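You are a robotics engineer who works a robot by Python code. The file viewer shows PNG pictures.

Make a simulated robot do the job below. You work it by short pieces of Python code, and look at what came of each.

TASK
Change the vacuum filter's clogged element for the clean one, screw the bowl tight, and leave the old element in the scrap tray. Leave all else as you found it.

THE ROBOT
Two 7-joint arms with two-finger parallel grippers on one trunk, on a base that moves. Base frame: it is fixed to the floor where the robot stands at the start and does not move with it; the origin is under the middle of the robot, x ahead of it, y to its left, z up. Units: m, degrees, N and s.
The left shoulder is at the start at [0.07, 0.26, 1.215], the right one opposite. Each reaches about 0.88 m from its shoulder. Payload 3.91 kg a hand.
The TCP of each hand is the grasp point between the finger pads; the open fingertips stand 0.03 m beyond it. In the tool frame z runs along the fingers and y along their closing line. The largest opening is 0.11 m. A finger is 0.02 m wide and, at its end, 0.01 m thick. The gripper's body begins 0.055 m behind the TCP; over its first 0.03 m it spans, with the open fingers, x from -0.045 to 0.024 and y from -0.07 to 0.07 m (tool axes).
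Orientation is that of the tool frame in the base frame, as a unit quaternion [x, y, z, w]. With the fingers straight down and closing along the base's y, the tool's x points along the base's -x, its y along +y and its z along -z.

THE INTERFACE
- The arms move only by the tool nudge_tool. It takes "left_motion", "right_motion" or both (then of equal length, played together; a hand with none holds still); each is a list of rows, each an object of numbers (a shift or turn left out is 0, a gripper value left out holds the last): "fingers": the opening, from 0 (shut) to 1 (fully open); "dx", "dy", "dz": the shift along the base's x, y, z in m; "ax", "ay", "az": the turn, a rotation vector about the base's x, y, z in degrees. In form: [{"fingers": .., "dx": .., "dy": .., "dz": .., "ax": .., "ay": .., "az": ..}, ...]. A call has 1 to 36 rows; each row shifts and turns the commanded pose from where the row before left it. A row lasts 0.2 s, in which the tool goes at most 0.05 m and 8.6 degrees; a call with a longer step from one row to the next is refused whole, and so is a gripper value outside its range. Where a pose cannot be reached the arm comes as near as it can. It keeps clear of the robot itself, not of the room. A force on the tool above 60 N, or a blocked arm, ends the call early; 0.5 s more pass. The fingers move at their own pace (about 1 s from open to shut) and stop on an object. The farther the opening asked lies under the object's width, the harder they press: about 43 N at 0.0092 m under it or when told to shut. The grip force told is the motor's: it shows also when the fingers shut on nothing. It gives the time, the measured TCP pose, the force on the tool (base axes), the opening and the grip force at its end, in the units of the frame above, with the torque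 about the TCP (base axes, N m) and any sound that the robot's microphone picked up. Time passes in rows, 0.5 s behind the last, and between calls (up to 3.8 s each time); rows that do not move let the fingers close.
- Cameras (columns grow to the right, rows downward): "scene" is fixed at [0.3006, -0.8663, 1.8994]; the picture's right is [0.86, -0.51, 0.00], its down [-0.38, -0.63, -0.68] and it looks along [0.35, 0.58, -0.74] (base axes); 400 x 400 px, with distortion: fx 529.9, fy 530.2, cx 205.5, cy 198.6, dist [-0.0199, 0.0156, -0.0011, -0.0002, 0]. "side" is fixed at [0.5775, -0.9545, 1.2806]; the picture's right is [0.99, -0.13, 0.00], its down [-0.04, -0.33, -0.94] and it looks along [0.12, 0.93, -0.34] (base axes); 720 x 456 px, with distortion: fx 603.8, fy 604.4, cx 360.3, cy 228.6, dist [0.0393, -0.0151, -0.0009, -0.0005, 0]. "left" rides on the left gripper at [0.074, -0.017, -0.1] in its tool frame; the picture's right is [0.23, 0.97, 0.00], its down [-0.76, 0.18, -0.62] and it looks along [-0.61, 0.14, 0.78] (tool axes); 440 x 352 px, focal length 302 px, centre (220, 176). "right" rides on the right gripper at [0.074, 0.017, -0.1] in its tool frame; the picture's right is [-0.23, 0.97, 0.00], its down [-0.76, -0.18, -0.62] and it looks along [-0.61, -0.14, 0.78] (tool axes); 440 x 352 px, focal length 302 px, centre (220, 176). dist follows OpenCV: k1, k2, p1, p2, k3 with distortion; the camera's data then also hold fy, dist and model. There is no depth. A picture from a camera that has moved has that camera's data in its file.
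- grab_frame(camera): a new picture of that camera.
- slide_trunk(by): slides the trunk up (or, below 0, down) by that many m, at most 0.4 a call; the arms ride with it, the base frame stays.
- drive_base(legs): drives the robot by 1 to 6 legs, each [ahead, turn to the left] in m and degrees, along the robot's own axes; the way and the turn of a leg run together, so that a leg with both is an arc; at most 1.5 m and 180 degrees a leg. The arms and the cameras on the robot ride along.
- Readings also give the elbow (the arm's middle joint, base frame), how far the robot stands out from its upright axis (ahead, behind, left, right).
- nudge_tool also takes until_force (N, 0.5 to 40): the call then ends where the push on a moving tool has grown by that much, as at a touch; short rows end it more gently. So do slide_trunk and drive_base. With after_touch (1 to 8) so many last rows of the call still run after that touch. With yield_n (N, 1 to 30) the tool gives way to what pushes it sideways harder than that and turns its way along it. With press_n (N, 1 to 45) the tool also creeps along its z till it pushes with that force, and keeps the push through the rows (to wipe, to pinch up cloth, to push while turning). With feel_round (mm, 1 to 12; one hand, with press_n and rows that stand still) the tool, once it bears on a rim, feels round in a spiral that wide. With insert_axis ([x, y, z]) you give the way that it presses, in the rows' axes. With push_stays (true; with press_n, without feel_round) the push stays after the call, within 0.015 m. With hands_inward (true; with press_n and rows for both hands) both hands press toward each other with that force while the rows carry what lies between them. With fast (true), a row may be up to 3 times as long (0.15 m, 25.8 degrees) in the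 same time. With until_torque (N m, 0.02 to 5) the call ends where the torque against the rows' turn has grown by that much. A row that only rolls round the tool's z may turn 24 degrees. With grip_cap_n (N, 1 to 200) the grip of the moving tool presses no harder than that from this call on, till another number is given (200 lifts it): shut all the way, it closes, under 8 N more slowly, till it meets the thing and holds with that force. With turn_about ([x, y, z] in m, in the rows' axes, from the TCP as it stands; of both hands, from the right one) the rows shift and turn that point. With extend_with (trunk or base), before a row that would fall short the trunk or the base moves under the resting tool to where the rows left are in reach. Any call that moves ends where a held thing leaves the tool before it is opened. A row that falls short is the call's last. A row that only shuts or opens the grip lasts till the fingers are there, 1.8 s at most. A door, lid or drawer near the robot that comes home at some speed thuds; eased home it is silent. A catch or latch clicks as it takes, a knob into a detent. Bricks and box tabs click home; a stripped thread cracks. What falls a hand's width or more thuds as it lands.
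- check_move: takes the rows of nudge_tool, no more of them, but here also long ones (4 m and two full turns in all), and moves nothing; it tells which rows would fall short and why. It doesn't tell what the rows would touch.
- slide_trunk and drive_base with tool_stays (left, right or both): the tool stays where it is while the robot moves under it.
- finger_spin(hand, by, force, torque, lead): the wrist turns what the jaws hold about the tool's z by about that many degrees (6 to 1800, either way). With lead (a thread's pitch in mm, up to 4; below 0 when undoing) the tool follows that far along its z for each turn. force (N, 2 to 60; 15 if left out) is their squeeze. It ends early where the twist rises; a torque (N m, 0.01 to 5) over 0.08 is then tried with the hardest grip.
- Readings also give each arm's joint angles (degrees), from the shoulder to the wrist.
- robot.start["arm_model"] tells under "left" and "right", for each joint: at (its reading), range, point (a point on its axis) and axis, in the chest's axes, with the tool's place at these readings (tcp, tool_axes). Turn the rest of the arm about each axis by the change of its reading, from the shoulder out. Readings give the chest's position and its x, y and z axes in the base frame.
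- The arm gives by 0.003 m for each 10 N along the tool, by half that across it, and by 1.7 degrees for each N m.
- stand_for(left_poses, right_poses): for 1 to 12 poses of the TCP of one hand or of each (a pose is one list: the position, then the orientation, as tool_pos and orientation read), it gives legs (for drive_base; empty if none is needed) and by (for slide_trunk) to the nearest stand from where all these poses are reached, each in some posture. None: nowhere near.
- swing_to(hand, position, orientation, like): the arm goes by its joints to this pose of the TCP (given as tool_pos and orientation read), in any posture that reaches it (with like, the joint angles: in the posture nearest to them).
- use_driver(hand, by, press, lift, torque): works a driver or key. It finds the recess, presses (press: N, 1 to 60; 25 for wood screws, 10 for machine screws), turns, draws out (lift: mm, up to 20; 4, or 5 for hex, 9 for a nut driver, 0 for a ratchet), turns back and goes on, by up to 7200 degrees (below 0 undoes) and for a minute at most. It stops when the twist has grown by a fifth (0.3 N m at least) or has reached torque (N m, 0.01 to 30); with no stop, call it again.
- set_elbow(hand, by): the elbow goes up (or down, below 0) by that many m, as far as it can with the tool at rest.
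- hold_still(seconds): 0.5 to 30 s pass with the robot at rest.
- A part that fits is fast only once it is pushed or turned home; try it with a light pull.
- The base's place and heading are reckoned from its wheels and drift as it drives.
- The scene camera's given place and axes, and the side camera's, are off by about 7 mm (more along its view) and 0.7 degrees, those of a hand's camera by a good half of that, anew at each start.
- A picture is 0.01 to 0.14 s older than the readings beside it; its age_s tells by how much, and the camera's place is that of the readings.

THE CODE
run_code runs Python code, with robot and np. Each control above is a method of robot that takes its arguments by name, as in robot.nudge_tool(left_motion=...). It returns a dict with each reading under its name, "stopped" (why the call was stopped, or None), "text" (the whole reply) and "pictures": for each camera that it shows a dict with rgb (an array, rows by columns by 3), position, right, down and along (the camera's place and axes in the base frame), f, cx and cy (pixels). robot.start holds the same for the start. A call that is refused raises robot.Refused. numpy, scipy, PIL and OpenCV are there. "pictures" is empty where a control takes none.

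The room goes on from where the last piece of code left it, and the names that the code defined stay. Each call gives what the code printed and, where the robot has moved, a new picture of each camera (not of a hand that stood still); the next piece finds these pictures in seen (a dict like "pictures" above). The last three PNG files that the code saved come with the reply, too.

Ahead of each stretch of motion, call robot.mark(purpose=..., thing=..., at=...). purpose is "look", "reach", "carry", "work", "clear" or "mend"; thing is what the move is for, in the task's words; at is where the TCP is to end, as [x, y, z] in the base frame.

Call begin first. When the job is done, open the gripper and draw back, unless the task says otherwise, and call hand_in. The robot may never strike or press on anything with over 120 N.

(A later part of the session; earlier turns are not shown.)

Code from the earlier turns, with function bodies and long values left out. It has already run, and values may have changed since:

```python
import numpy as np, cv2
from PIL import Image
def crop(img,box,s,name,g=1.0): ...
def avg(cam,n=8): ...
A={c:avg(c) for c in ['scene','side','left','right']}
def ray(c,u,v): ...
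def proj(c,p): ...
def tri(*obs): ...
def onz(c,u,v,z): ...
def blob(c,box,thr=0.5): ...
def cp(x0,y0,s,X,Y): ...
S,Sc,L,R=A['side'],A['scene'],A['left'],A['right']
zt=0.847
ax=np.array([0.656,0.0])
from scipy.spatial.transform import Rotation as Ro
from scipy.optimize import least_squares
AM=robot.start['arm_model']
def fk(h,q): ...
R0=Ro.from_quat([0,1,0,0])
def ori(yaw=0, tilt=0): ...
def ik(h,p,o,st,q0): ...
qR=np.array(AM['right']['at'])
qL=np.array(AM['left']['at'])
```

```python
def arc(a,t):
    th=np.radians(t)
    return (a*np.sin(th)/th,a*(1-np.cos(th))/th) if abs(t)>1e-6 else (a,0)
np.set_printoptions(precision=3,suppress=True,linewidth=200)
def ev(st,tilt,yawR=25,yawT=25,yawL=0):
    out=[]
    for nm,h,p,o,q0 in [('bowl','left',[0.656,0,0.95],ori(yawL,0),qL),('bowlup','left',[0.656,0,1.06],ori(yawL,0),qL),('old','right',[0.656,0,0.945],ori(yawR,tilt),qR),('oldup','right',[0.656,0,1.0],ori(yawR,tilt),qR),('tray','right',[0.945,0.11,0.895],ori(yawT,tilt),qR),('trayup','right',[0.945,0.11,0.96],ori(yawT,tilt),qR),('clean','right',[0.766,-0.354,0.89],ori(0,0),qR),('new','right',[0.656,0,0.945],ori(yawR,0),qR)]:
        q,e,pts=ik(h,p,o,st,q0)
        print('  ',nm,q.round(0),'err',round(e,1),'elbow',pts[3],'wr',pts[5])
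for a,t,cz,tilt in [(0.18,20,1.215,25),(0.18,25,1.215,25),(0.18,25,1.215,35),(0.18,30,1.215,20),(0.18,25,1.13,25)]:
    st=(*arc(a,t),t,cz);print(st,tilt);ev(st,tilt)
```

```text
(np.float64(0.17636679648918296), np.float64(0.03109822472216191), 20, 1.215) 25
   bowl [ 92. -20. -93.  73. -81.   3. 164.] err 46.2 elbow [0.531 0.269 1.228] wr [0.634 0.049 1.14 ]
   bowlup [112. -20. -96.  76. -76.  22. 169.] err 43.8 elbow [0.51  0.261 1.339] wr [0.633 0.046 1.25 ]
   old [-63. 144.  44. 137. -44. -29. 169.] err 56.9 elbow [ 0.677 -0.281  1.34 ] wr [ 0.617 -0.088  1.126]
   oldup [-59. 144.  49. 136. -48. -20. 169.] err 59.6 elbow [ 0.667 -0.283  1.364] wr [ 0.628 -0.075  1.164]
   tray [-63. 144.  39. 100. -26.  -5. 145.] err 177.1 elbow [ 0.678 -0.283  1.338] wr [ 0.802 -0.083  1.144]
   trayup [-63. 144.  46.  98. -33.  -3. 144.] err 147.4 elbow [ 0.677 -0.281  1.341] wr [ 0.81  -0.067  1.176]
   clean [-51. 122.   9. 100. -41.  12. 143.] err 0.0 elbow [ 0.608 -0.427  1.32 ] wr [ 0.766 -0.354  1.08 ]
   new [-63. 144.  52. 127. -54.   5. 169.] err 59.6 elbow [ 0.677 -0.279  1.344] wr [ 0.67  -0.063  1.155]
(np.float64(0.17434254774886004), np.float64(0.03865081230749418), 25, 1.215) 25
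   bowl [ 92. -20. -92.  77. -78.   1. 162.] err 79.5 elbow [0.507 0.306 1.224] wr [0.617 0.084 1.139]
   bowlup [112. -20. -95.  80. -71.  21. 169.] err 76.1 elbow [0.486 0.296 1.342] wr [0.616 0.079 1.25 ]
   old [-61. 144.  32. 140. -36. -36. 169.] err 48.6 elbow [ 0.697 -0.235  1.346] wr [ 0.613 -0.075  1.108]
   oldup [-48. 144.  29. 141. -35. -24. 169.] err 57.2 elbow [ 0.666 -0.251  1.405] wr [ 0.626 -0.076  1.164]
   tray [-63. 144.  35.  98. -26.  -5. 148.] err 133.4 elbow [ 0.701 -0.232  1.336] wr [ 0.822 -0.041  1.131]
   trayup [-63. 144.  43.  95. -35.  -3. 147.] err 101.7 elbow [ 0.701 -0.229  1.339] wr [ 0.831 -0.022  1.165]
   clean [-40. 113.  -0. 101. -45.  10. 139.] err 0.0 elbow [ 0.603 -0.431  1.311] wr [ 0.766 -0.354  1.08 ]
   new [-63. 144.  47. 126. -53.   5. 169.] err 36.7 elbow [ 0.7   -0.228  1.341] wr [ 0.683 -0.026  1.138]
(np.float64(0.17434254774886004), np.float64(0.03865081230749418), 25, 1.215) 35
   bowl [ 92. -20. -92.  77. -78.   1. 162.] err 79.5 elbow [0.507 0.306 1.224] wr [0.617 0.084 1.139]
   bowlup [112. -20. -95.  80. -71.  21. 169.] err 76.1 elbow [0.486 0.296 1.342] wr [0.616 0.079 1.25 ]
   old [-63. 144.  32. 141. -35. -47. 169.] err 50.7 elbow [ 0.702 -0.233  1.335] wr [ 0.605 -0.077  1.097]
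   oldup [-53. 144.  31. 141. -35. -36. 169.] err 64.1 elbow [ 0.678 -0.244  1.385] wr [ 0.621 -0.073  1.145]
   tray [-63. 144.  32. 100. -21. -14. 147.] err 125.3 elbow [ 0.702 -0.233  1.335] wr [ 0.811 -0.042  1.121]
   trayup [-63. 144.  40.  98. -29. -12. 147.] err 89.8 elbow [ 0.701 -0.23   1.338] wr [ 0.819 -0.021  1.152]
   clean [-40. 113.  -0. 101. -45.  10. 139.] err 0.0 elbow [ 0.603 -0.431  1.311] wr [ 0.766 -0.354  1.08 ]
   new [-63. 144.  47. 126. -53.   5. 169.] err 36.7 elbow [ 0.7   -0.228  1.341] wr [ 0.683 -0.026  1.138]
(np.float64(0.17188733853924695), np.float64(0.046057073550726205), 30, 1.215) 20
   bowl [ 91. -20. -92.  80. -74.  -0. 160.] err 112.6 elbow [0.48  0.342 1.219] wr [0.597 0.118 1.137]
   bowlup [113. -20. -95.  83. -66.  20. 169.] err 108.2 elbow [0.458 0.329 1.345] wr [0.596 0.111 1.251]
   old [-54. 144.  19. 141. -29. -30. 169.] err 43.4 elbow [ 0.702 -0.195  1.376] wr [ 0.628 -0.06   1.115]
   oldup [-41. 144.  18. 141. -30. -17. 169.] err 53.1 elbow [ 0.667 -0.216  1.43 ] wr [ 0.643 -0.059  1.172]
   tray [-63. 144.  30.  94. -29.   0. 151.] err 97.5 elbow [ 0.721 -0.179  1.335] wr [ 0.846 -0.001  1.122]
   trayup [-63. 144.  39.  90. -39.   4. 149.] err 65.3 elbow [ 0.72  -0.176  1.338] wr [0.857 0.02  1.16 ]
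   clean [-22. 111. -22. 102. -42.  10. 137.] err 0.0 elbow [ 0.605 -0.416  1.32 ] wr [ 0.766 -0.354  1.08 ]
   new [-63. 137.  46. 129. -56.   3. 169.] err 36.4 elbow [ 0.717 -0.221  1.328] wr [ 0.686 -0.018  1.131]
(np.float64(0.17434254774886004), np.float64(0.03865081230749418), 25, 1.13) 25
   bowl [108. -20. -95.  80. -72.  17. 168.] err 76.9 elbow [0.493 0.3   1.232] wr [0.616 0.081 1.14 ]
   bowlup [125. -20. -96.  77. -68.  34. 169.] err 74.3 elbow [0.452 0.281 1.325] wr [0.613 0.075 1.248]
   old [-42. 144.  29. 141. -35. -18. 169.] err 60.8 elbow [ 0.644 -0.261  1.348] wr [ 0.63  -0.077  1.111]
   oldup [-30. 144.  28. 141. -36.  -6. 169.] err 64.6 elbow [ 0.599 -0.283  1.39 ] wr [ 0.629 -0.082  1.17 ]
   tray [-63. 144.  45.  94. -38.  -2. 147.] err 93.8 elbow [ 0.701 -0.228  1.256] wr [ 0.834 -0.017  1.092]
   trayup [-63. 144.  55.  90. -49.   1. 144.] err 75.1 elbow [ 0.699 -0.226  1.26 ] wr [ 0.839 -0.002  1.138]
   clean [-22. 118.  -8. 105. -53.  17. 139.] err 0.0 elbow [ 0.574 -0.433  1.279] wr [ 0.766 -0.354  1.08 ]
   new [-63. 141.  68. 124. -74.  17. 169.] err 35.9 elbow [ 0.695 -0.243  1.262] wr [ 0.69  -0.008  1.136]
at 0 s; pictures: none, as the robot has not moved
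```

```python
import time
# fast analytic-jacobian IK
AX={h:np.array([np.array(a)/np.linalg.norm(a) for a in AM[h]['axis']]) for h in AM}
PT={h:np.array(AM[h]['point']) for h in AM}
def rod(a,t):
    K=np.array([[0,-a[2],a[1]],[a[2],0,-a[0]],[-a[1],a[0],0]]);return np.eye(3)+np.sin(t)*K+(1-np.cos(t))*K@K
def fkj(h,q):
    m=AM[h];Rm=np.eye(3);t=np.zeros(3);ps=[];as_=[]
    d=np.radians(q-np.array(m['at']))
    for i in range(7):
        ps.append(Rm@PT[h][i]+t);as_.append(Rm@AX[h][i])
        Ri=rod(AX[h][i],d[i]);t=t+Rm@(PT[h][i]-Ri@PT[h][i]);Rm=Rm@Ri
    p=Rm@np.array(m['tcp'])+t;ps=np.array(ps);as_=np.array(as_)
    J=np.r_[np.cross(as_,p-ps).T,as_.T*0.3]
    return p,Rm@np.array(m['tool_axes']).T,ps,J
def ik2(h,p,o,st,q0,mg=2,it=60,freeyaw=False):
    x,y,hd,cz=st;Rb=rod(np.array([0,0,1.]),np.radians(hd))
    pl=Rb.T@(np.array(p)-[x,y,cz]);ol=Rb.T@o.as_matrix()
    lo,hi=np.array(AM[h]['range']).T;lo=lo+mg;hi=hi-mg
    q=np.clip(np.array(q0,float),lo,hi)
    for k in range(it):
        t,Rm,ps,J=fkj(h,q)
        w=cv2.Rodrigues(ol@Rm.T)[0][:,0]
        if freeyaw:
            w=np.cross(Rm[:,2],ol[:,2]); J=J.copy(); z=ol[:,2]; J[3:]-=np.outer(z,z@J[3:])
        e=np.r_[pl-t,w*0.3]
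        if np.linalg.norm(e)<2e-4:break
        act=np.ones(7,bool)
        for _ in range(3):
            Ja=J*act;dq=np.degrees(Ja.T@np.linalg.solve(Ja@Ja.T+1e-4*np.eye(6),e))
            bad=((q<=lo+1e-6)&(dq<0))|((q>=hi-1e-6)&(dq>0))
            if not bad.any():break
            act&=~bad
        s=min(1,15/max(np.abs(dq).max(),1e-9));q=np.clip(q+dq*s,lo,hi)
    return q,np.linalg.norm(e)*1000,ps@Rb.T+[x,y,cz]
rng=np.random.default_rng(0)
def multi(h,p,o,st,n=12,**k):
    lo,hi=np.array(AM[h]['range']).T;res=[]
    for i in range(n):
        q,e,ps=ik2(h,p,o,st,rng.uniform(lo,hi)*0.8,**k)
        res.append((e,q,ps))
    res.sort(key=lambda r:r[0]);return res
t0=time.time()
for cz in (1.215,1.33,1.42):
  for h,q0,sg in (('left',qL,1),('right',qR,-1)):
    print(cz,h,'rows x .3...8; cols y(own side) -0.2..0.4; C=from current posture, o=other')
    for x in np.arange(0.3,0.81,0.1):
        s=''
        for y in np.arange(-0.2,0.41,0.05):
            q,e,_=ik2(h,[x,sg*y,0.95],ori(),(0,0,0,cz),q0,freeyaw=True,it=40)
            if e<1:s+='C'
            else:
                r=multi(h,[x,sg*y,0.95],ori(),(0,0,0,cz),n=4,freeyaw=True,it=40)
                s+='o' if r[0][0]<1 else '.'
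        print('  ',round(x,2),s)
print(time.time()-t0)
```

```text
1.215 left rows x .3...8; cols y(own side) -0.2..0.4; C=from current posture, o=other
   0.3 ..CCCCC......
   0.4 ..CCCCCCCCCCC
   0.5 ..CCCCCCCCCCC
   0.6 ...CCCCCCCCCC
   0.7 .....o.CCCCC.
   0.8 .............
1.215 right rows x .3...8; cols y(own side) -0.2..0.4; C=from current posture, o=other
   0.3 ..ooo.o......
   0.4 ..ooo.o.ooCCC
   0.5 ..ooo..oooCCC
   0.6 ...oooo.ooooo
   0.7 ....ooooooooo
   0.8 .............
1.33 left rows x .3...8; cols y(own side) -0.2..0.4; C=from current posture, o=other
   0.3 ..CCCCCCCCCCC
   0.4 ..CCCCCCCCCCC
   0.5 ..CCCCCCCCCCC
   0.6 ....CCCCCCCCC
   0.7 .....ooooCCoo
   0.8 .............
1.33 right rows x .3...8; cols y(own side) -0.2..0.4; C=from current posture, o=other
   0.3 ..oo.ooooo.oo
   0.4 .....oo.ooooo
   0.5 ....o.o.o.ooo
   0.6 ....ooo..oooo
   0.7 .....oooooooo
   0.8 .............
1.42 left rows x .3...8; cols y(own side) -0.2..0.4; C=from current posture, o=other
   0.3 .oCCCCCCCCCCC
   0.4 ..CCCCCCCCCCC
   0.5 ..CCCCCCCCCCC
   0.6 ...oCCCCCCCCC
   0.7 .........oo..
   0.8 .............
1.42 right rows x .3...8; cols y(own side) -0.2..0.4; C=from current posture, o=other
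   0.3 .ooo.o...oooo
   0.4 ..oooooo.oooo
   0.5 ..oooooo.oooo
   0.6 ...oooooooooo
   0.7 .........oo..
   0.8 .............
39.75150966644287
at 0 s; pictures: none, as the robot has not moved
```

```python
# mirrored posture for the right arm
res=multi('right',[0.5423,-0.06,1.1778],ori(),(0,0,0,1.215),n=30)
for e,q,ps in res:
    if e<1: print(q.round(0),ps[3])
```

```text
[ 127.    3. -109.   78.  -82.   39.  161.] [ 0.38  -0.248  1.433]
[ 127.    3. -110.   78.  -82.   39.  162.] [ 0.38  -0.248  1.434]
[ 127.    3. -109.   78.  -82.   39.  161.] [ 0.38  -0.248  1.433]
[ 131.    2. -118.   81.  -72.   45.  166.] [ 0.365 -0.243  1.453]
[ 128.    2. -112.   78.  -79.   41.  163.] [ 0.376 -0.247  1.439]
[ 130.    2. -117.   80.  -73.   44.  165.] [ 0.367 -0.244  1.451]
[ 127.    3. -109.   78.  -82.   39.  161.] [ 0.38  -0.248  1.433]
at 0 s; pictures: none, as the robot has not moved
```

```python
qRn=np.array([128,2,-112,78,-79,41,163.])
def ev2(st,tilt,yF=40,yT=30,yC=10,yL=-60,verbose=True,tray=(0.94,0.10)):
    out=[]
    q={'left':qL.copy(),'right':qRn.copy()}
    for nm,h,p,o in [('bowlup','left',[0.656,0,1.06],ori(yL,0)),('bowl','left',[0.656,0,0.95],ori(yL,0)),('park','left',[0.58,0.27,1.08],ori(yL,0)),('oldup','right',[0.656,0,1.02],ori(yF,tilt)),('old','right',[0.656,0,0.945],ori(yF,tilt)),('trayup','right',[*tray,0.96],ori(yT,tilt)),('tray','right',[*tray,0.895],ori(yT,tilt)),('cleanup','right',[0.766,-0.354,1.0],ori(yC,tilt)),('clean','right',[0.766,-0.354,0.89],ori(yC,tilt))]:
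        qq,e,pts=ik2(h,p,o,st,q[h],mg=3)
        q[h]=qq;out.append(e)
        if verbose: print('  ',nm,qq.round(0),'err',round(e,1),'elbow',pts[3],'wr',pts[5])
    return np.array(out)
for x,y,hd in [(0.19,0.017,10),(0.19,0.0,5),(0.19,0,0),(0.2,-0.03,10),(0.2,-0.06,15),(0.21,-0.09,20)]:
    for cz in (1.215,1.28):
        for tilt in (20,30,40):
            print(x,y,hd,cz,tilt,ev2((x,y,hd,cz),tilt,verbose=False).round(0))
```

```text
0.19 0.017 10 1.215 20 [0. 0. 0. 0. 0. 0. 0. 0. 0.]
0.19 0.017 10 1.215 30 [0. 0. 0. 7. 0. 0. 0. 0. 0.]
0.19 0.017 10 1.215 40 [ 0.  0.  0. 13.  0.  0.  0.  0.  0.]
0.19 0.017 10 1.28 20 [0. 0. 0. 0. 0. 0. 9. 0. 0.]
0.19 0.017 10 1.28 30 [0. 0. 0. 0. 0. 0. 0. 0. 0.]
0.19 0.017 10 1.28 40 [0. 0. 0. 1. 0. 0. 0. 0. 0.]
0.19 0.0 5 1.215 20 [ 0.  0.  0.  0.  0. 15. 21.  0.  0.]
0.19 0.0 5 1.215 30 [0. 0. 0. 0. 0. 0. 0. 0. 0.]
0.19 0.0 5 1.215 40 [0. 0. 0. 2. 0. 0. 0. 0. 0.]
0.19 0.0 5 1.28 20 [ 0.  0.  0.  0.  0. 21. 32.  0.  0.]
0.19 0.0 5 1.28 30 [0. 0. 0. 0. 0. 0. 6. 0. 0.]
0.19 0.0 5 1.28 40 [0. 0. 0. 0. 0. 0. 0. 0. 0.]
0.19 0 0 1.215 20 [ 0.  0.  0.  0.  0. 43. 49.  0.  0.]
0.19 0 0 1.215 30 [ 0.  0.  0.  0.  0. 30. 42.  0.  0.]
0.19 0 0 1.215 40 [0. 0. 0. 0. 0. 0. 0. 0. 0.]
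0.19 0 0 1.28 20 [ 0.  0.  0.  0.  0. 49. 59.  0.  0.]
0.19 0 0 1.28 30 [ 0.  0.  0.  0.  0. 23. 34.  0.  0.]
0.19 0 0 1.28 40 [0. 0. 0. 0. 0. 0. 9. 0. 0.]
0.2 -0.03 10 1.215 20 [0. 0. 0. 5. 0. 0. 7. 0. 0.]
0.2 -0.03 10 1.215 30 [ 0.  0.  0. 17.  5.  0.  0.  0.  0.]
0.2 -0.03 10 1.215 40 [ 0.  0.  0. 24.  9.  0.  0.  0.  0.]
0.2 -0.03 10 1.28 20 [  0.   0.   0.   0.   0.   7.  18. 188. 167.]
0.2 -0.03 10 1.28 30 [  0.   0.   0.   7.   0.   0.   0. 212. 194.]
0.2 -0.03 10 1.28 40 [ 0.  0.  0. 12.  0.  0.  0.  0.  0.]
0.2 -0.06 15 1.215 20 [ 0.  0.  0. 19. 10.  0.  1.  0.  0.]
0.2 -0.06 15 1.215 30 [ 0.  0.  0. 31. 19.  0.  0.  0.  0.]
0.2 -0.06 15 1.215 40 [ 0.  0.  0. 39. 23.  0.  0.  0.  0.]
0.2 -0.06 15 1.28 20 [  0.   0.   0.  11.   0.   1.  18. 359. 335.]
0.2 -0.06 15 1.28 30 [ 0.  0.  0. 21.  2.  0.  0.  0.  0.]
0.2 -0.06 15 1.28 40 [ 0.  0.  0. 25.  3.  0.  0.  0.  0.]
0.21 -0.09 20 1.215 20 [  0.   0.   0.  38.  28.   0.   0. 246. 225.]
0.21 -0.09 20 1.215 30 [ 0.  0.  0. 50. 37.  0.  0.  0.  0.]
0.21 -0.09 20 1.215 40 [ 0.  0.  0. 58. 41.  0.  0.  4.  0.]
0.21 -0.09 20 1.28 20 [ 0.  0.  0. 30. 13.  0.  1.  0.  0.]
0.21 -0.09 20 1.28 30 [ 0.  0.  0. 40. 19.  0.  0.  0.  0.]
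0.21 -0.09 20 1.28 40 [ 0.  0.  0. 44. 20.  0.  0.  0.  0.]
at 0 s; pictures: none, as the robot has not moved
```

```python
st=(*arc(0.19,9),9,1.215);print(st)
for tilt,yF,yT in [(25,40,30),(25,25,25),(25,10,25),(28,25,25)]:
    print(tilt,yF,yT);ev2(st,tilt,yF=yF,yT=yT)
print('vertical');ev2(st,0,yF=30)
```

```text
(np.float64(0.18921961969627665), np.float64(0.014891907034802112), 9, 1.215)
25 40 30
   bowlup [ 120.  -14. -110.   86.  -65.   31.  123.] err 0.0 elbow [0.549 0.215 1.386] wr [0.656 0.    1.25 ]
   bowl [ 108.  -16. -116.   86.  -60.   20.  124.] err 0.0 elbow [0.576 0.207 1.313] wr [0.656 0.    1.14 ]
   park [ 127.   28. -114.  126.  -66.   23.  117.] err 0.0 elbow [0.474 0.477 1.416] wr [0.58 0.27 1.27]
   oldup [100.  21. -91. 131. -81. -15. 169.] err 0.0 elbow [ 0.669 -0.282  1.28 ] wr [ 0.594 -0.052  1.192]
   old [ 90.  21. -96. 128. -78. -27. 164.] err 0.0 elbow [ 0.675 -0.279  1.215] wr [ 0.594 -0.052  1.117]
   trayup [  91.   -7. -100.   29.  -62.    2.  108.] err 0.0 elbow [ 0.653 -0.095  1.214] wr [0.87  0.06  1.132]
   tray [  84.  -10. -104.   21.  -56.    4.  105.] err 0.2 elbow [ 0.643 -0.078  1.171] wr [0.87  0.06  1.067]
   cleanup [ 91.  71. -84. 114. -77. -14. 131.] err 0.0 elbow [ 0.504 -0.55   1.22 ] wr [ 0.687 -0.368  1.172]
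   clean [ 77.  70. -90. 110. -59. -23. 122.] err 0.0 elbow [ 0.504 -0.548  1.179] wr [ 0.687 -0.368  1.062]
25 25 25
   bowlup [ 120.  -14. -110.   86.  -65.   31.  123.] err 0.0 elbow [0.549 0.215 1.386] wr [0.656 0.    1.25 ]
   bowl [ 108.  -16. -116.   86.  -60.   20.  124.] err 0.0 elbow [0.576 0.207 1.313] wr [0.656 0.    1.14 ]
   park [ 127.   28. -114.  126.  -66.   23.  117.] err 0.0 elbow [0.474 0.477 1.416] wr [0.58 0.27 1.27]
   oldup [ 99.  23. -91. 123. -81. -14. 169.] err 48.6 elbow [ 0.67  -0.291  1.271] wr [ 0.629 -0.049  1.191]
   old [ 87.  22. -93. 122. -81. -27. 169.] err 37.1 elbow [ 0.674 -0.284  1.197] wr [ 0.616 -0.048  1.111]
   trayup [ 90.  -8. -98.  27. -63.  -1. 111.] err 0.1 elbow [ 0.651 -0.088  1.213] wr [0.867 0.066 1.132]
   tray [  84.  -12. -102.   18.  -57.    1.  108.] err 0.1 elbow [ 0.638 -0.067  1.169] wr [0.867 0.066 1.067]
   cleanup [ 88.  71. -81. 114. -78. -14. 130.] err 0.1 elbow [ 0.505 -0.55   1.216] wr [ 0.687 -0.368  1.172]
   clean [ 74.  70. -86. 110. -60. -23. 122.] err 0.0 elbow [ 0.503 -0.548  1.174] wr [ 0.687 -0.368  1.062]
25 10 25
   bowlup [ 120.  -14. -110.   86.  -65.   31.  123.] err 0.0 elbow [0.549 0.215 1.386] wr [0.656 0.    1.25 ]
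   bowl [ 108.  -16. -116.   86.  -60.   20.  124.] err 0.0 elbow [0.576 0.207 1.313] wr [0.656 0.    1.14 ]
   park [ 127.   28. -114.  126.  -66.   23.  117.] err 0.0 elbow [0.474 0.477 1.416] wr [0.58 0.27 1.27]
   oldup [ 98.  23. -91. 115. -81. -11. 169.] err 98.9 elbow [ 0.67  -0.294  1.264] wr [ 0.667 -0.047  1.188]
   old [ 83.  24. -89. 115. -81. -27. 169.] err 85.3 elbow [ 0.671 -0.296  1.174] wr [ 0.647 -0.051  1.098]
   trayup [ 90.  -9. -96.  26. -64.  -3. 109.] err 0.1 elbow [ 0.65  -0.087  1.211] wr [0.867 0.066 1.132]
   tray [  84.  -12. -100.   17.  -57.    0.  106.] err 0.1 elbow [ 0.637 -0.065  1.169] wr [0.867 0.066 1.067]
   cleanup [ 86.  71. -78. 114. -79. -14. 130.] err 0.1 elbow [ 0.505 -0.55   1.211] wr [ 0.687 -0.368  1.172]
   clean [ 72.  70. -83. 110. -61. -24. 121.] err 0.0 elbow [ 0.502 -0.549  1.169] wr [ 0.687 -0.368  1.062]
28 25 25
   bowlup [ 120.  -14. -110.   86.  -65.   31.  123.] err 0.0 elbow [0.549 0.215 1.386] wr [0.656 0.    1.25 ]
   bowl [ 108.  -16. -116.   86.  -60.   20.  124.] err 0.0 elbow [0.576 0.207 1.313] wr [0.656 0.    1.14 ]
   park [ 127.   28. -114.  126.  -66.   23.  117.] err 0.0 elbow [0.474 0.477 1.416] wr [0.58 0.27 1.27]
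   oldup [ 98.  24. -90. 125. -81. -17. 169.] err 52.2 elbow [ 0.67  -0.298  1.263] wr [ 0.624 -0.056  1.185]
   old [ 86.  23. -92. 124. -81. -31. 169.] err 39.7 elbow [ 0.673 -0.29   1.189] wr [ 0.61  -0.054  1.105]
   trayup [ 89.  -4. -94.  37. -62.  -9. 113.] err 0.2 elbow [ 0.661 -0.118  1.208] wr [0.859 0.062 1.128]
   tray [ 83.  -5. -96.  32. -55.  -9. 110.] err 0.0 elbow [ 0.654 -0.107  1.167] wr [0.859 0.062 1.063]
   cleanup [ 89.  72. -84. 116. -74. -16. 130.] err 0.2 elbow [ 0.495 -0.556  1.217] wr [ 0.678 -0.369  1.168]
   clean [ 75.  72. -90. 111. -55. -25. 120.] err 0.0 elbow [ 0.495 -0.554  1.177] wr [ 0.678 -0.369  1.058]
vertical
   bowlup [ 120.  -14. -110.   86.  -65.   31.  123.] err 0.0 elbow [0.549 0.215 1.386] wr [0.656 0.    1.25 ]
   bowl [ 108.  -16. -116.   86.  -60.   20.  124.] err 0.0 elbow [0.576 0.207 1.313] wr [0.656 0.    1.14 ]
   park [ 127.   28. -114.  126.  -66.   23.  117.] err 0.0 elbow [0.474 0.477 1.416] wr [0.58 0.27 1.27]
   oldup [ 114.   12. -109.  112.  -69.   16.  168.] err 0.0 elbow [ 0.651 -0.229  1.357] wr [ 0.656 -0.     1.21 ]
   old [ 105.   11. -114.  111.  -65.    7.  167.] err 0.1 elbow [ 0.668 -0.217  1.304] wr [ 0.656 -0.     1.135]
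   trayup [  98.  -16. -144.   30.  -47.   56.  138.] err 87.9 elbow [ 0.622 -0.032  1.21 ] wr [0.876 0.073 1.152]
   tray [  93.  -15. -144.   30.  -43.   52.  141.] err 93.9 elbow [ 0.623 -0.037  1.176] wr [0.875 0.071 1.094]
   cleanup [ 123.   50. -136.   97.  -68.   18.  131.] err 0.0 elbow [ 0.568 -0.47   1.337] wr [ 0.766 -0.354  1.19 ]
   clean [ 109.   50. -137.   94.  -57.   10.  131.] err 0.0 elbow [ 0.593 -0.463  1.277] wr [ 0.766 -0.354  1.08 ]
at 0 s; pictures: none, as the robot has not moved
```

```python
def show(r,keys=None):
    print(r['text'])
robot.mark(purpose='reach',thing="vacuum filter's bowl",at=[0.717,0.17,1.178])
r=robot.drive_base(legs=[[0.19,10]])
show(r)
```

```text
time_s: 2.0
left_tool_pos: [0.7098, 0.1748, 1.1768]
left_orientation: [-0.09, 0.996, 0.0, -0.002]
left_wrist_force: [-0.3, 0.5, -0.6]
left_moment: [-0.06, 0.0, 0.0]
left_width: 0.1101
left_finger_force: 0.0
left_joint angles: [126.0, 2.9, -107.9, 77.2, -83.7, 38.4, 160.7]
left_elbow: [0.5155, 0.3332, 1.431]
right_tool_pos: [0.7206, -0.3196, 1.1769]
right_orientation: [-0.091, 0.996, 0.0, -0.002]
right_wrist_force: [0.8, -0.3, 0.2]
right_moment: [-0.03, 0.02, -0.04]
right_width: 0.11
right_finger_force: 0.1
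right_joint angles: [-22.1, 144.9, 17.6, 105.6, -57.6, 42.7, 138.6]
right_elbow: [0.4786, -0.4083, 1.4958]
trunk travel left (down, up): [-0.725, 0.215]
robot x, y, heading: [0.18, 0.0157, 10.5]
stands out: [0.596, 0.284, 0.327, 0.55]
chest position: [0.1852, 0.0186, 1.2149]
chest axes: [[0.9837, 0.1799, -0.0023], [-0.1799, 0.9837, 0.0], [0.0023, 0.0005, 1.0]]
at 2 s; pictures: scene, right, left, side
```

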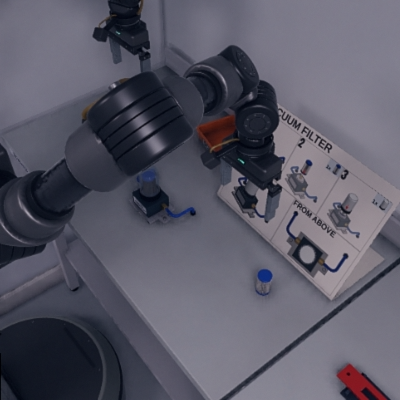

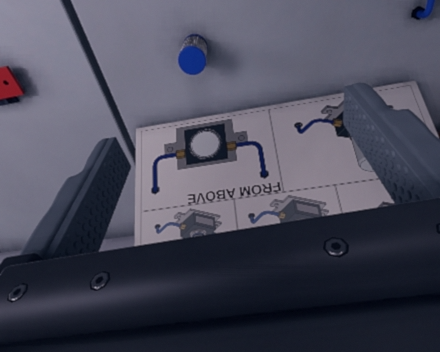

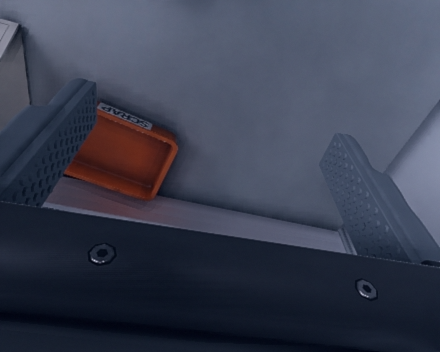

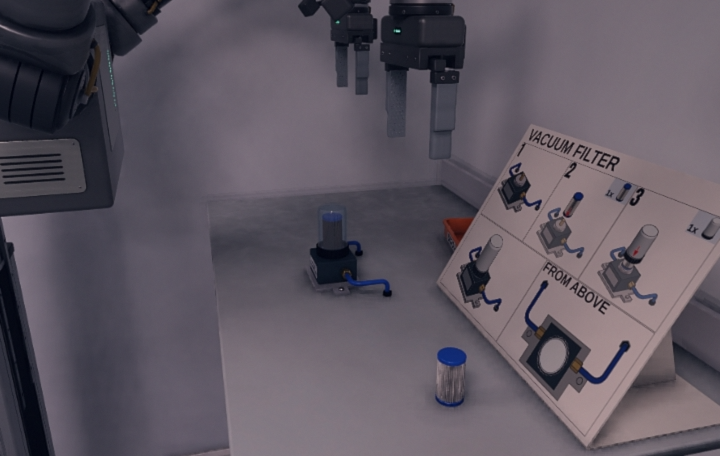

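```python
last=r
B={c:avg(c) for c in ['scene','side','left','right']}
def pose(h,r=None):
    r=r or last
    return np.array(r[h+'_tool_pos'],float),Ro.from_quat(r[h+'_orientation'])
def rows_path(p0,o0,way,f0=None,vmax=0.03,wmax=7.5,nmin=2,n=None):
    """way: list of (pos,ori,fingers). Smooth, eased path through the waypoints."""
    from scipy.spatial.transform import Slerp
    P=[np.array(p0)]+[np.array(w[0],float) for w in way];O=[o0]+[w[1] for w in way]
    F=[f0]+[w[2] for w in way]
    cost=[max(np.linalg.norm(P[i+1]-P[i])/vmax,np.degrees((O[i+1]*O[i].inv()).magnitude())/wmax,1e-3) for i in range(len(way))]
    cs=np.r_[0,np.cumsum(cost)]
    N=n or max(nmin,int(np.ceil(cs[-1]))+2)
    w=np.ones(N)
    if N>=4: w[0]=0.5;w[-1]=0.35;w[-2]=0.75
    s=np.r_[0,np.cumsum(w)]/w.sum()*cs[-1]
    sl=Slerp(cs,Ro.concatenate(O));s[-1]=cs[-1]
    pp=np.array([np.interp(s,cs,np.array(P)[:,k]) for k in range(3)]).T;oo=sl(np.clip(s,0,cs[-1]))
    rows=[]
    for i in range(N):
        d=pp[i+1]-pp[i];a=np.degrees((oo[i+1]*oo[i].inv()).as_rotvec())
        row=dict(dx=d[0],dy=d[1],dz=d[2],ax=a[0],ay=a[1],az=a[2])
        k=min(np.searchsorted(cs,s[i+1]-1e-9),len(way))
        if F[k] is not None: row['fingers']=F[k]
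        rows.append({a:float(b) for a,b in row.items()})
    return rows
def plan(h,way,**k):
    p,o=pose(h);return rows_path(p,o,way,**k)
def brief(r,hs=('left','right')):
    print('t',r['time_s'],'stopped:',r['stopped'])
    for h in hs:
        p,o=pose(h,r);z=o.apply([0,0,1]);y=o.apply([0,1,0])
        print(h,p.round(4).tolist(),'yaw',round(np.degrees(np.arctan2(-y[0],y[1])),1),'z',z.round(3),'F',r[h+'_wrist_force'],'M',r[h+'_moment'],'w',r[h+'_width'],'g',r[h+'_finger_force'],'q',r[h+'_joint angles'])
    ex=[l for l in r['text'].split('\n') if not any(l.startswith(k) for k in ('time_s','left_','right_','trunk travel','robot x','stands out','chest '))]
    print(ex)
def do(**k):
    global last
    last=robot.nudge_tool(**k);brief(last,[h for h in ('left','right') if h+'_motion' in k]);return last
rowsL=plan('left',[([0.645,0.0,1.06],ori(-45,0),0.75)])
print(len(rowsL),robot.check_move(left_motion=rowsL)['text'])
crop(B['side']['rgb'],(290,190,410,310),8,'a.png',1.9)
crop(B['right']['rgb'],(120,10,300,210),5,'b.png',1.5)
crop(B['left']['rgb'],(40,80,220,230),5,'c.png',1.5)
```

```text
10 every row is in reach
at 2 s; pictures: scene, side, a.png, b.png, c.png
```

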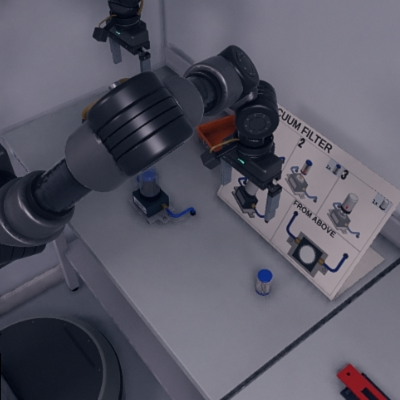

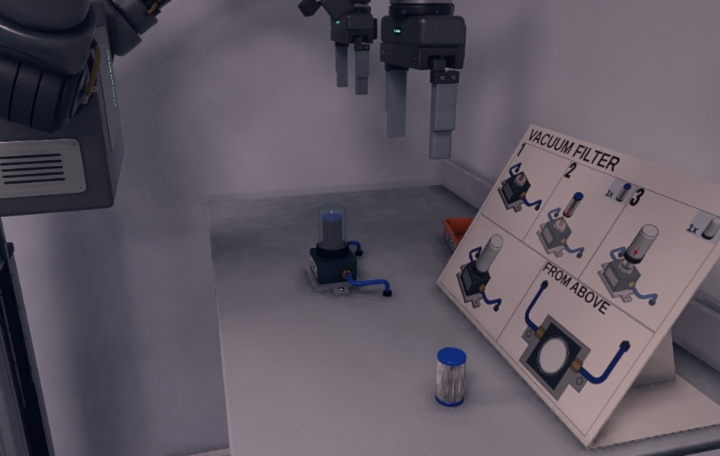

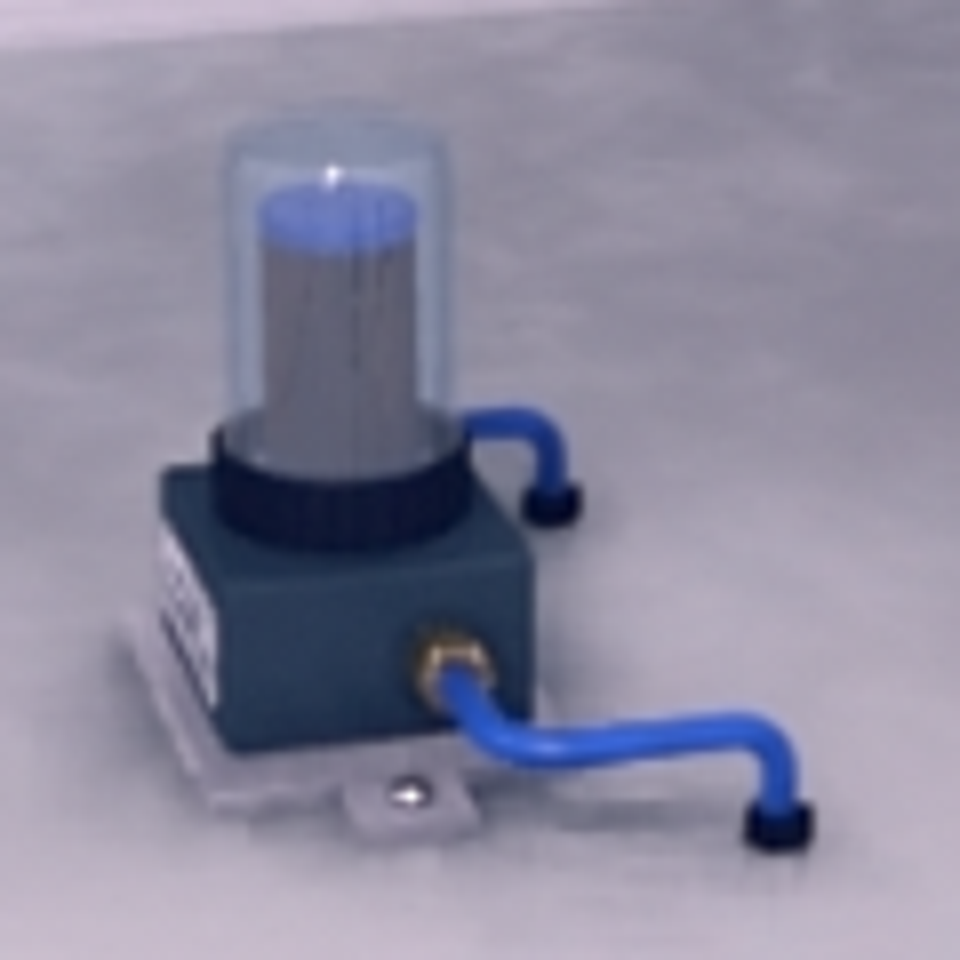

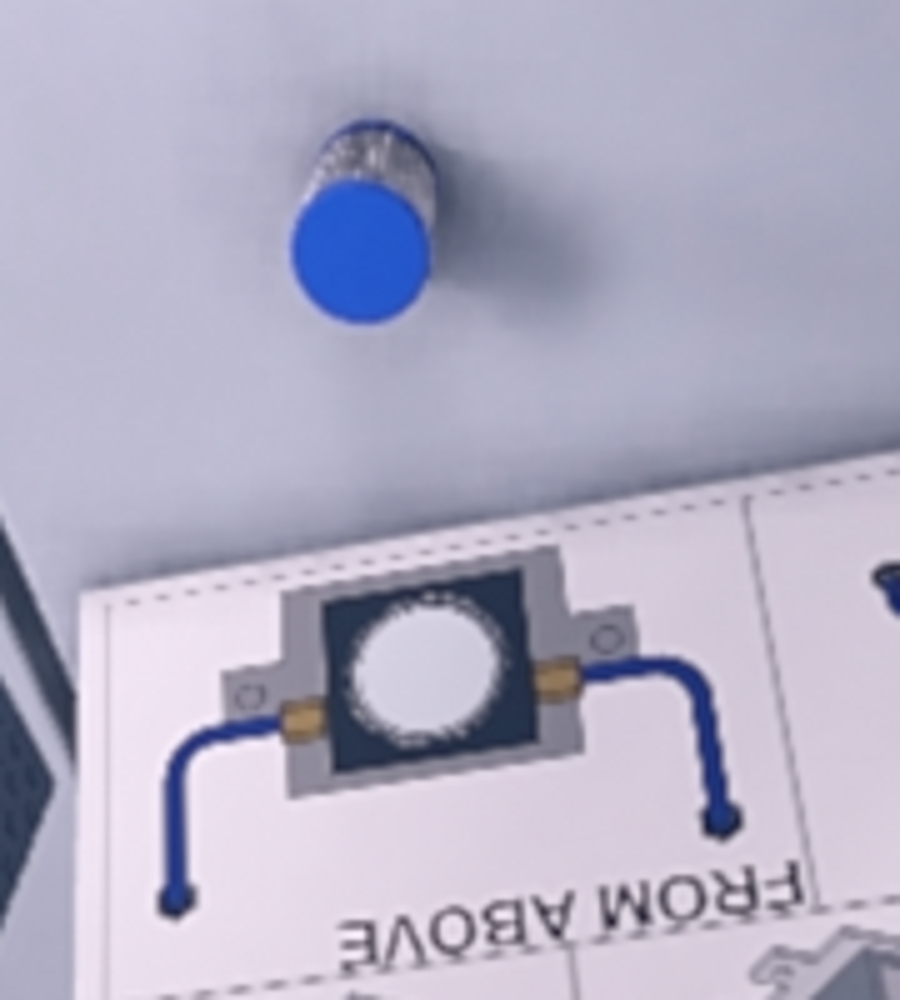

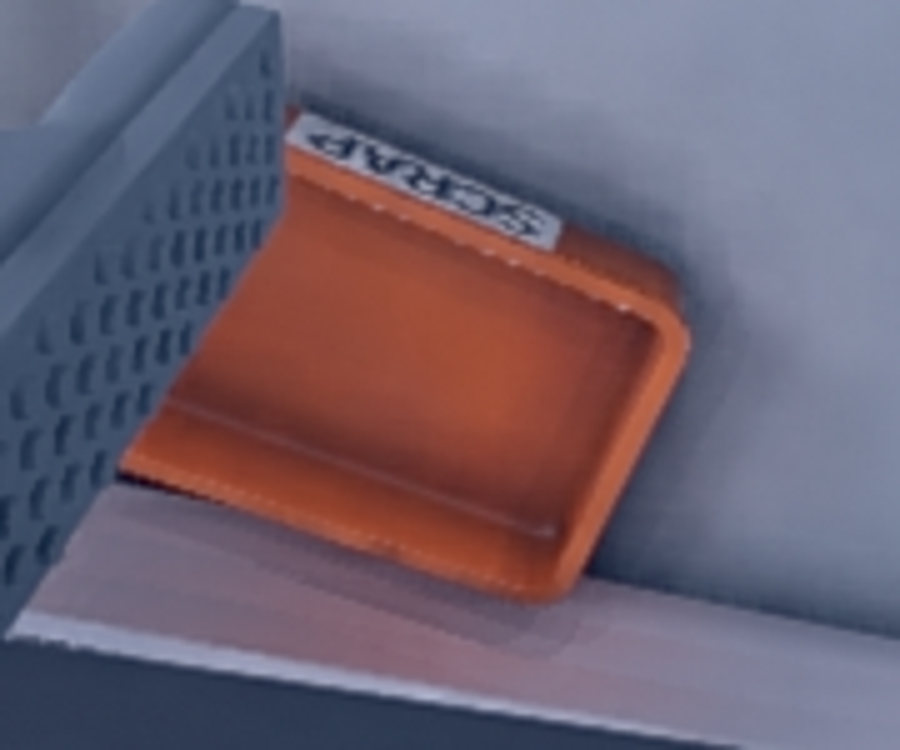

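```python
robot.mark(purpose='reach',thing="vacuum filter's bowl",at=[0.656,0.0,0.95])
r=do(left_motion=plan('left',[([0.656,0.0,1.04],ori(-45,0),0.75)]))
C={c:avg(c) for c in ['side','left']}
Cp=pose('left')
crop(C['left']['rgb'],(120,10,340,210),5,'a.png',1.5)
crop(C['side']['rgb'],(280,130,410,310),6,'b.png',1.9)
```

```text
t 4.5 stopped: None
left [0.6514, -0.0, 1.0419] yaw -44.8 z [ 0.003  0.001 -1.   ] F [-0.6, -0.8, -0.5] M [-0.01, -0.03, 0.01] w 0.0833 g 0.0 q [119.3, -16.7, -112.3, 84.4, -61.5, 30.6, 138.1]
["left joints allow a turn about the tool's z of: [70.0, -40.0]"]
at 4 s; pictures: scene, left, side, a.png, b.png
```

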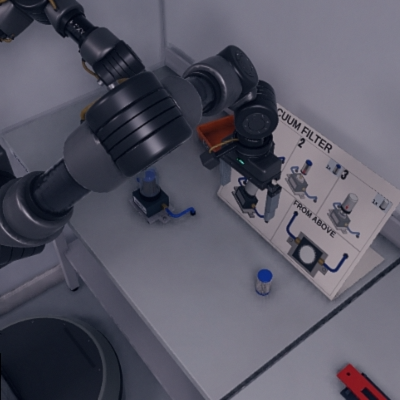

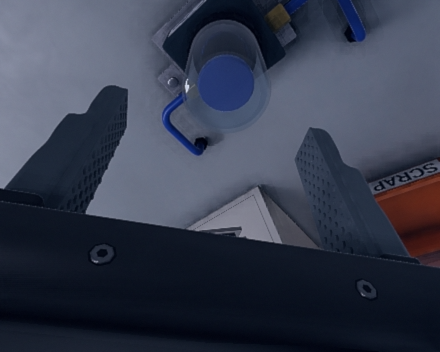

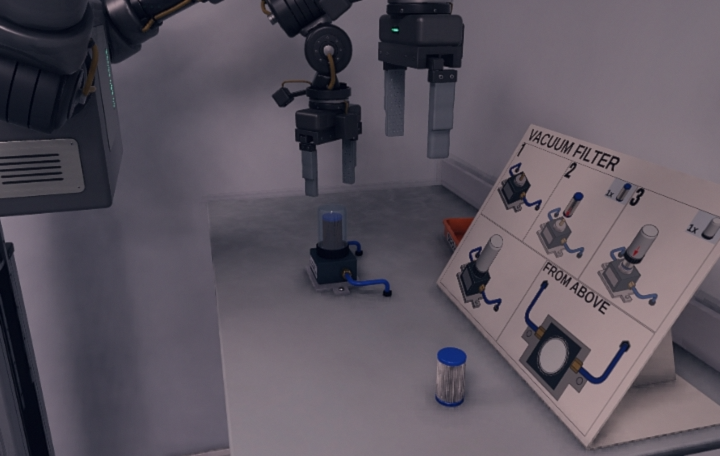

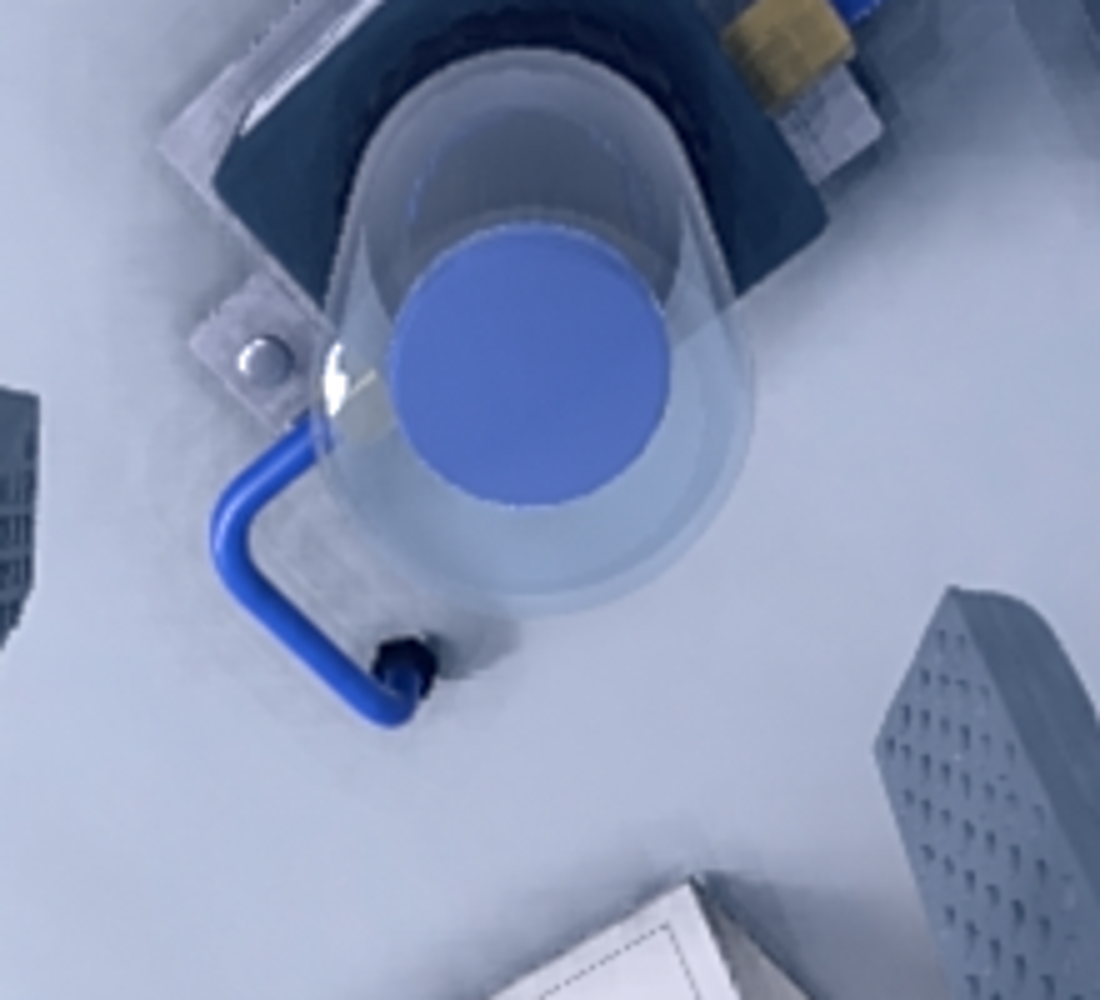

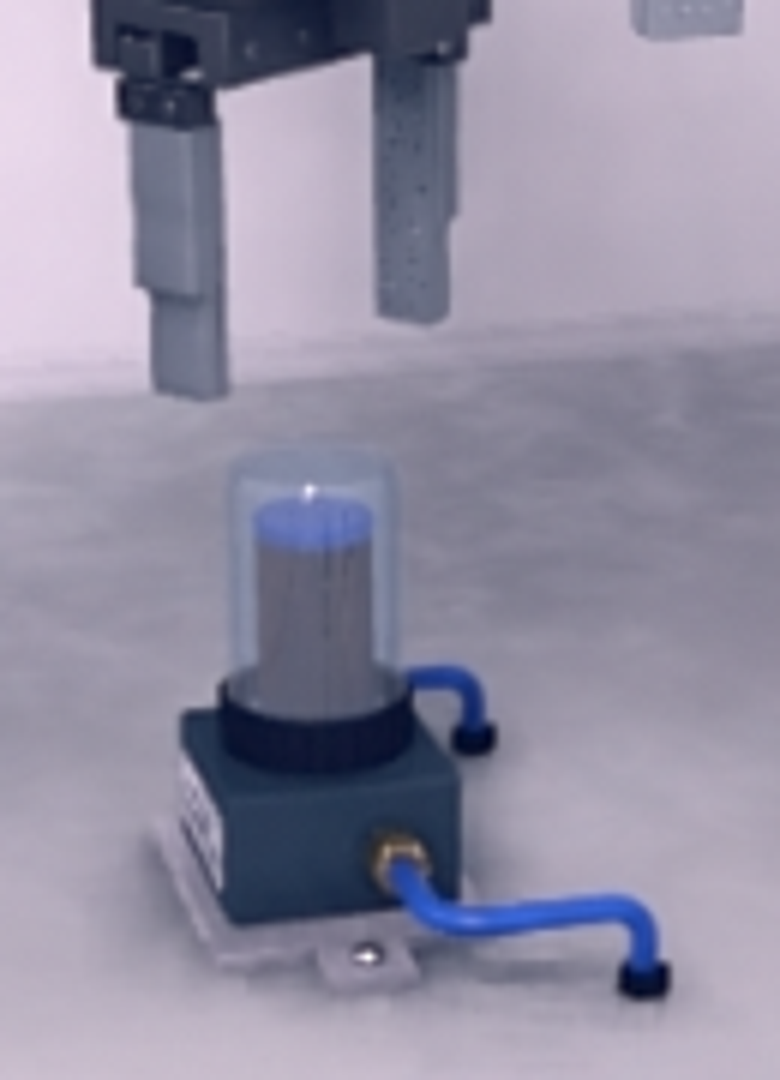

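```python
def capfit(c,seed,rad,n=72,score=None,show=None):
    """subpixel edge of a blue cap; returns edge points"""
    a=c['rgb'].astype(np.float32)
    m=(a[...,2]-0.5*(a[...,0]+a[...,1]))/(a.sum(2)/3+10) if score is None else score(a)
    from scipy.ndimage import map_coordinates,gaussian_filter1d
    ctr=np.array(seed,float)
    for it in range(2):
        pts=[]
        for th in np.linspace(0,2*np.pi,n,endpoint=False):
            rr=np.arange(rad*0.55,rad*1.45,0.1);d=np.array([np.cos(th),np.sin(th)])
            v=map_coordinates(m,[ctr[1]+rr*d[1],ctr[0]+rr*d[0]],order=1)
            g=-gaussian_filter1d(v,6,order=1);pts.append(ctr+rr[np.argmax(g)]*d)
        pts=np.array(pts);ctr=pts.mean(0)
    return pts
def circ_on_z(c,pts,z):
    q=np.array([ (lambda o,r:o+r*(z-o[2])/r[2])(*ray(c,*p)) for p in pts])[:,:2]
    f=lambda x:np.linalg.norm(q-x[:2],axis=1)-x[2]
    s=least_squares(f,np.r_[q.mean(0),0.016],loss='soft_l1',f_scale=2e-4)
    return s.x,np.std(s.fun)
eC=capfit(C['left'],(226,82.5),28);eA=capfit(A['left'],(148,121.5),14)
for z in (0.955,0.96,0.965):
    print(z,[ (x.round(4).tolist(),round(e,5)) for x,e in (circ_on_z(C['left'],eC,z),circ_on_z(A['left'],eA,z))])
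def tile(items,name,s=10,g=1.6):
    ims=[]
    for img,box in items:
        a=np.clip(np.asarray(img,float)/255*g,0,1)**0.8*255
        im=Image.fromarray(a.astype(np.uint8)).crop(box);ims.append(np.array(im.resize((im.width*s,im.height*s),Image.BICUBIC)))
    Image.fromarray(np.hstack(ims)).save(name)
tile([(C['left']['rgb'],(90,75,140,145)),(C['left']['rgb'],(285,115,335,185))],'a.png')
tile([(A['left']['rgb'],(60,70,110,140)),(A['left']['rgb'],(310,120,360,190))],'b.png')
def toolpt(P,v): return P[0]+P[1].apply(v)
Ap=pose('left',robot.start)
for nm,c,P,w in (('C',C['left'],Cp,0.0833),('A',A['left'],Ap,0.1101)):
    for sy in (-1,1):
        print(nm,sy,[proj(c,toolpt(P,[sx*0.01,sy*w/2,0.03]))[0].round(1).tolist() for sx in (1,-1)])
```

```text
0.955 [([0.6541, 0.004, 0.0178], np.float64(0.00031)), ([0.6595, -0.0007, 0.0179], np.float64(0.00077))]
0.96 [([0.6523, 0.005, 0.0174], np.float64(0.0003)), ([0.6566, -0.0, 0.0176], np.float64(0.00076))]
0.965 [([0.6506, 0.0059, 0.0169], np.float64(0.00029)), ([0.6536, 0.0006, 0.0173], np.float64(0.00074))]
C -1 [[131.5, 92.4], [129.5, 130.7]]
C 1 [[306.1, 129.4], [290.9, 162.1]]
A -1 [[103.6, 84.7], [103.8, 123.7]]
A 1 [[331.8, 133.8], [314.9, 165.4]]
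at 4 s; pictures: a.png, b.png
```

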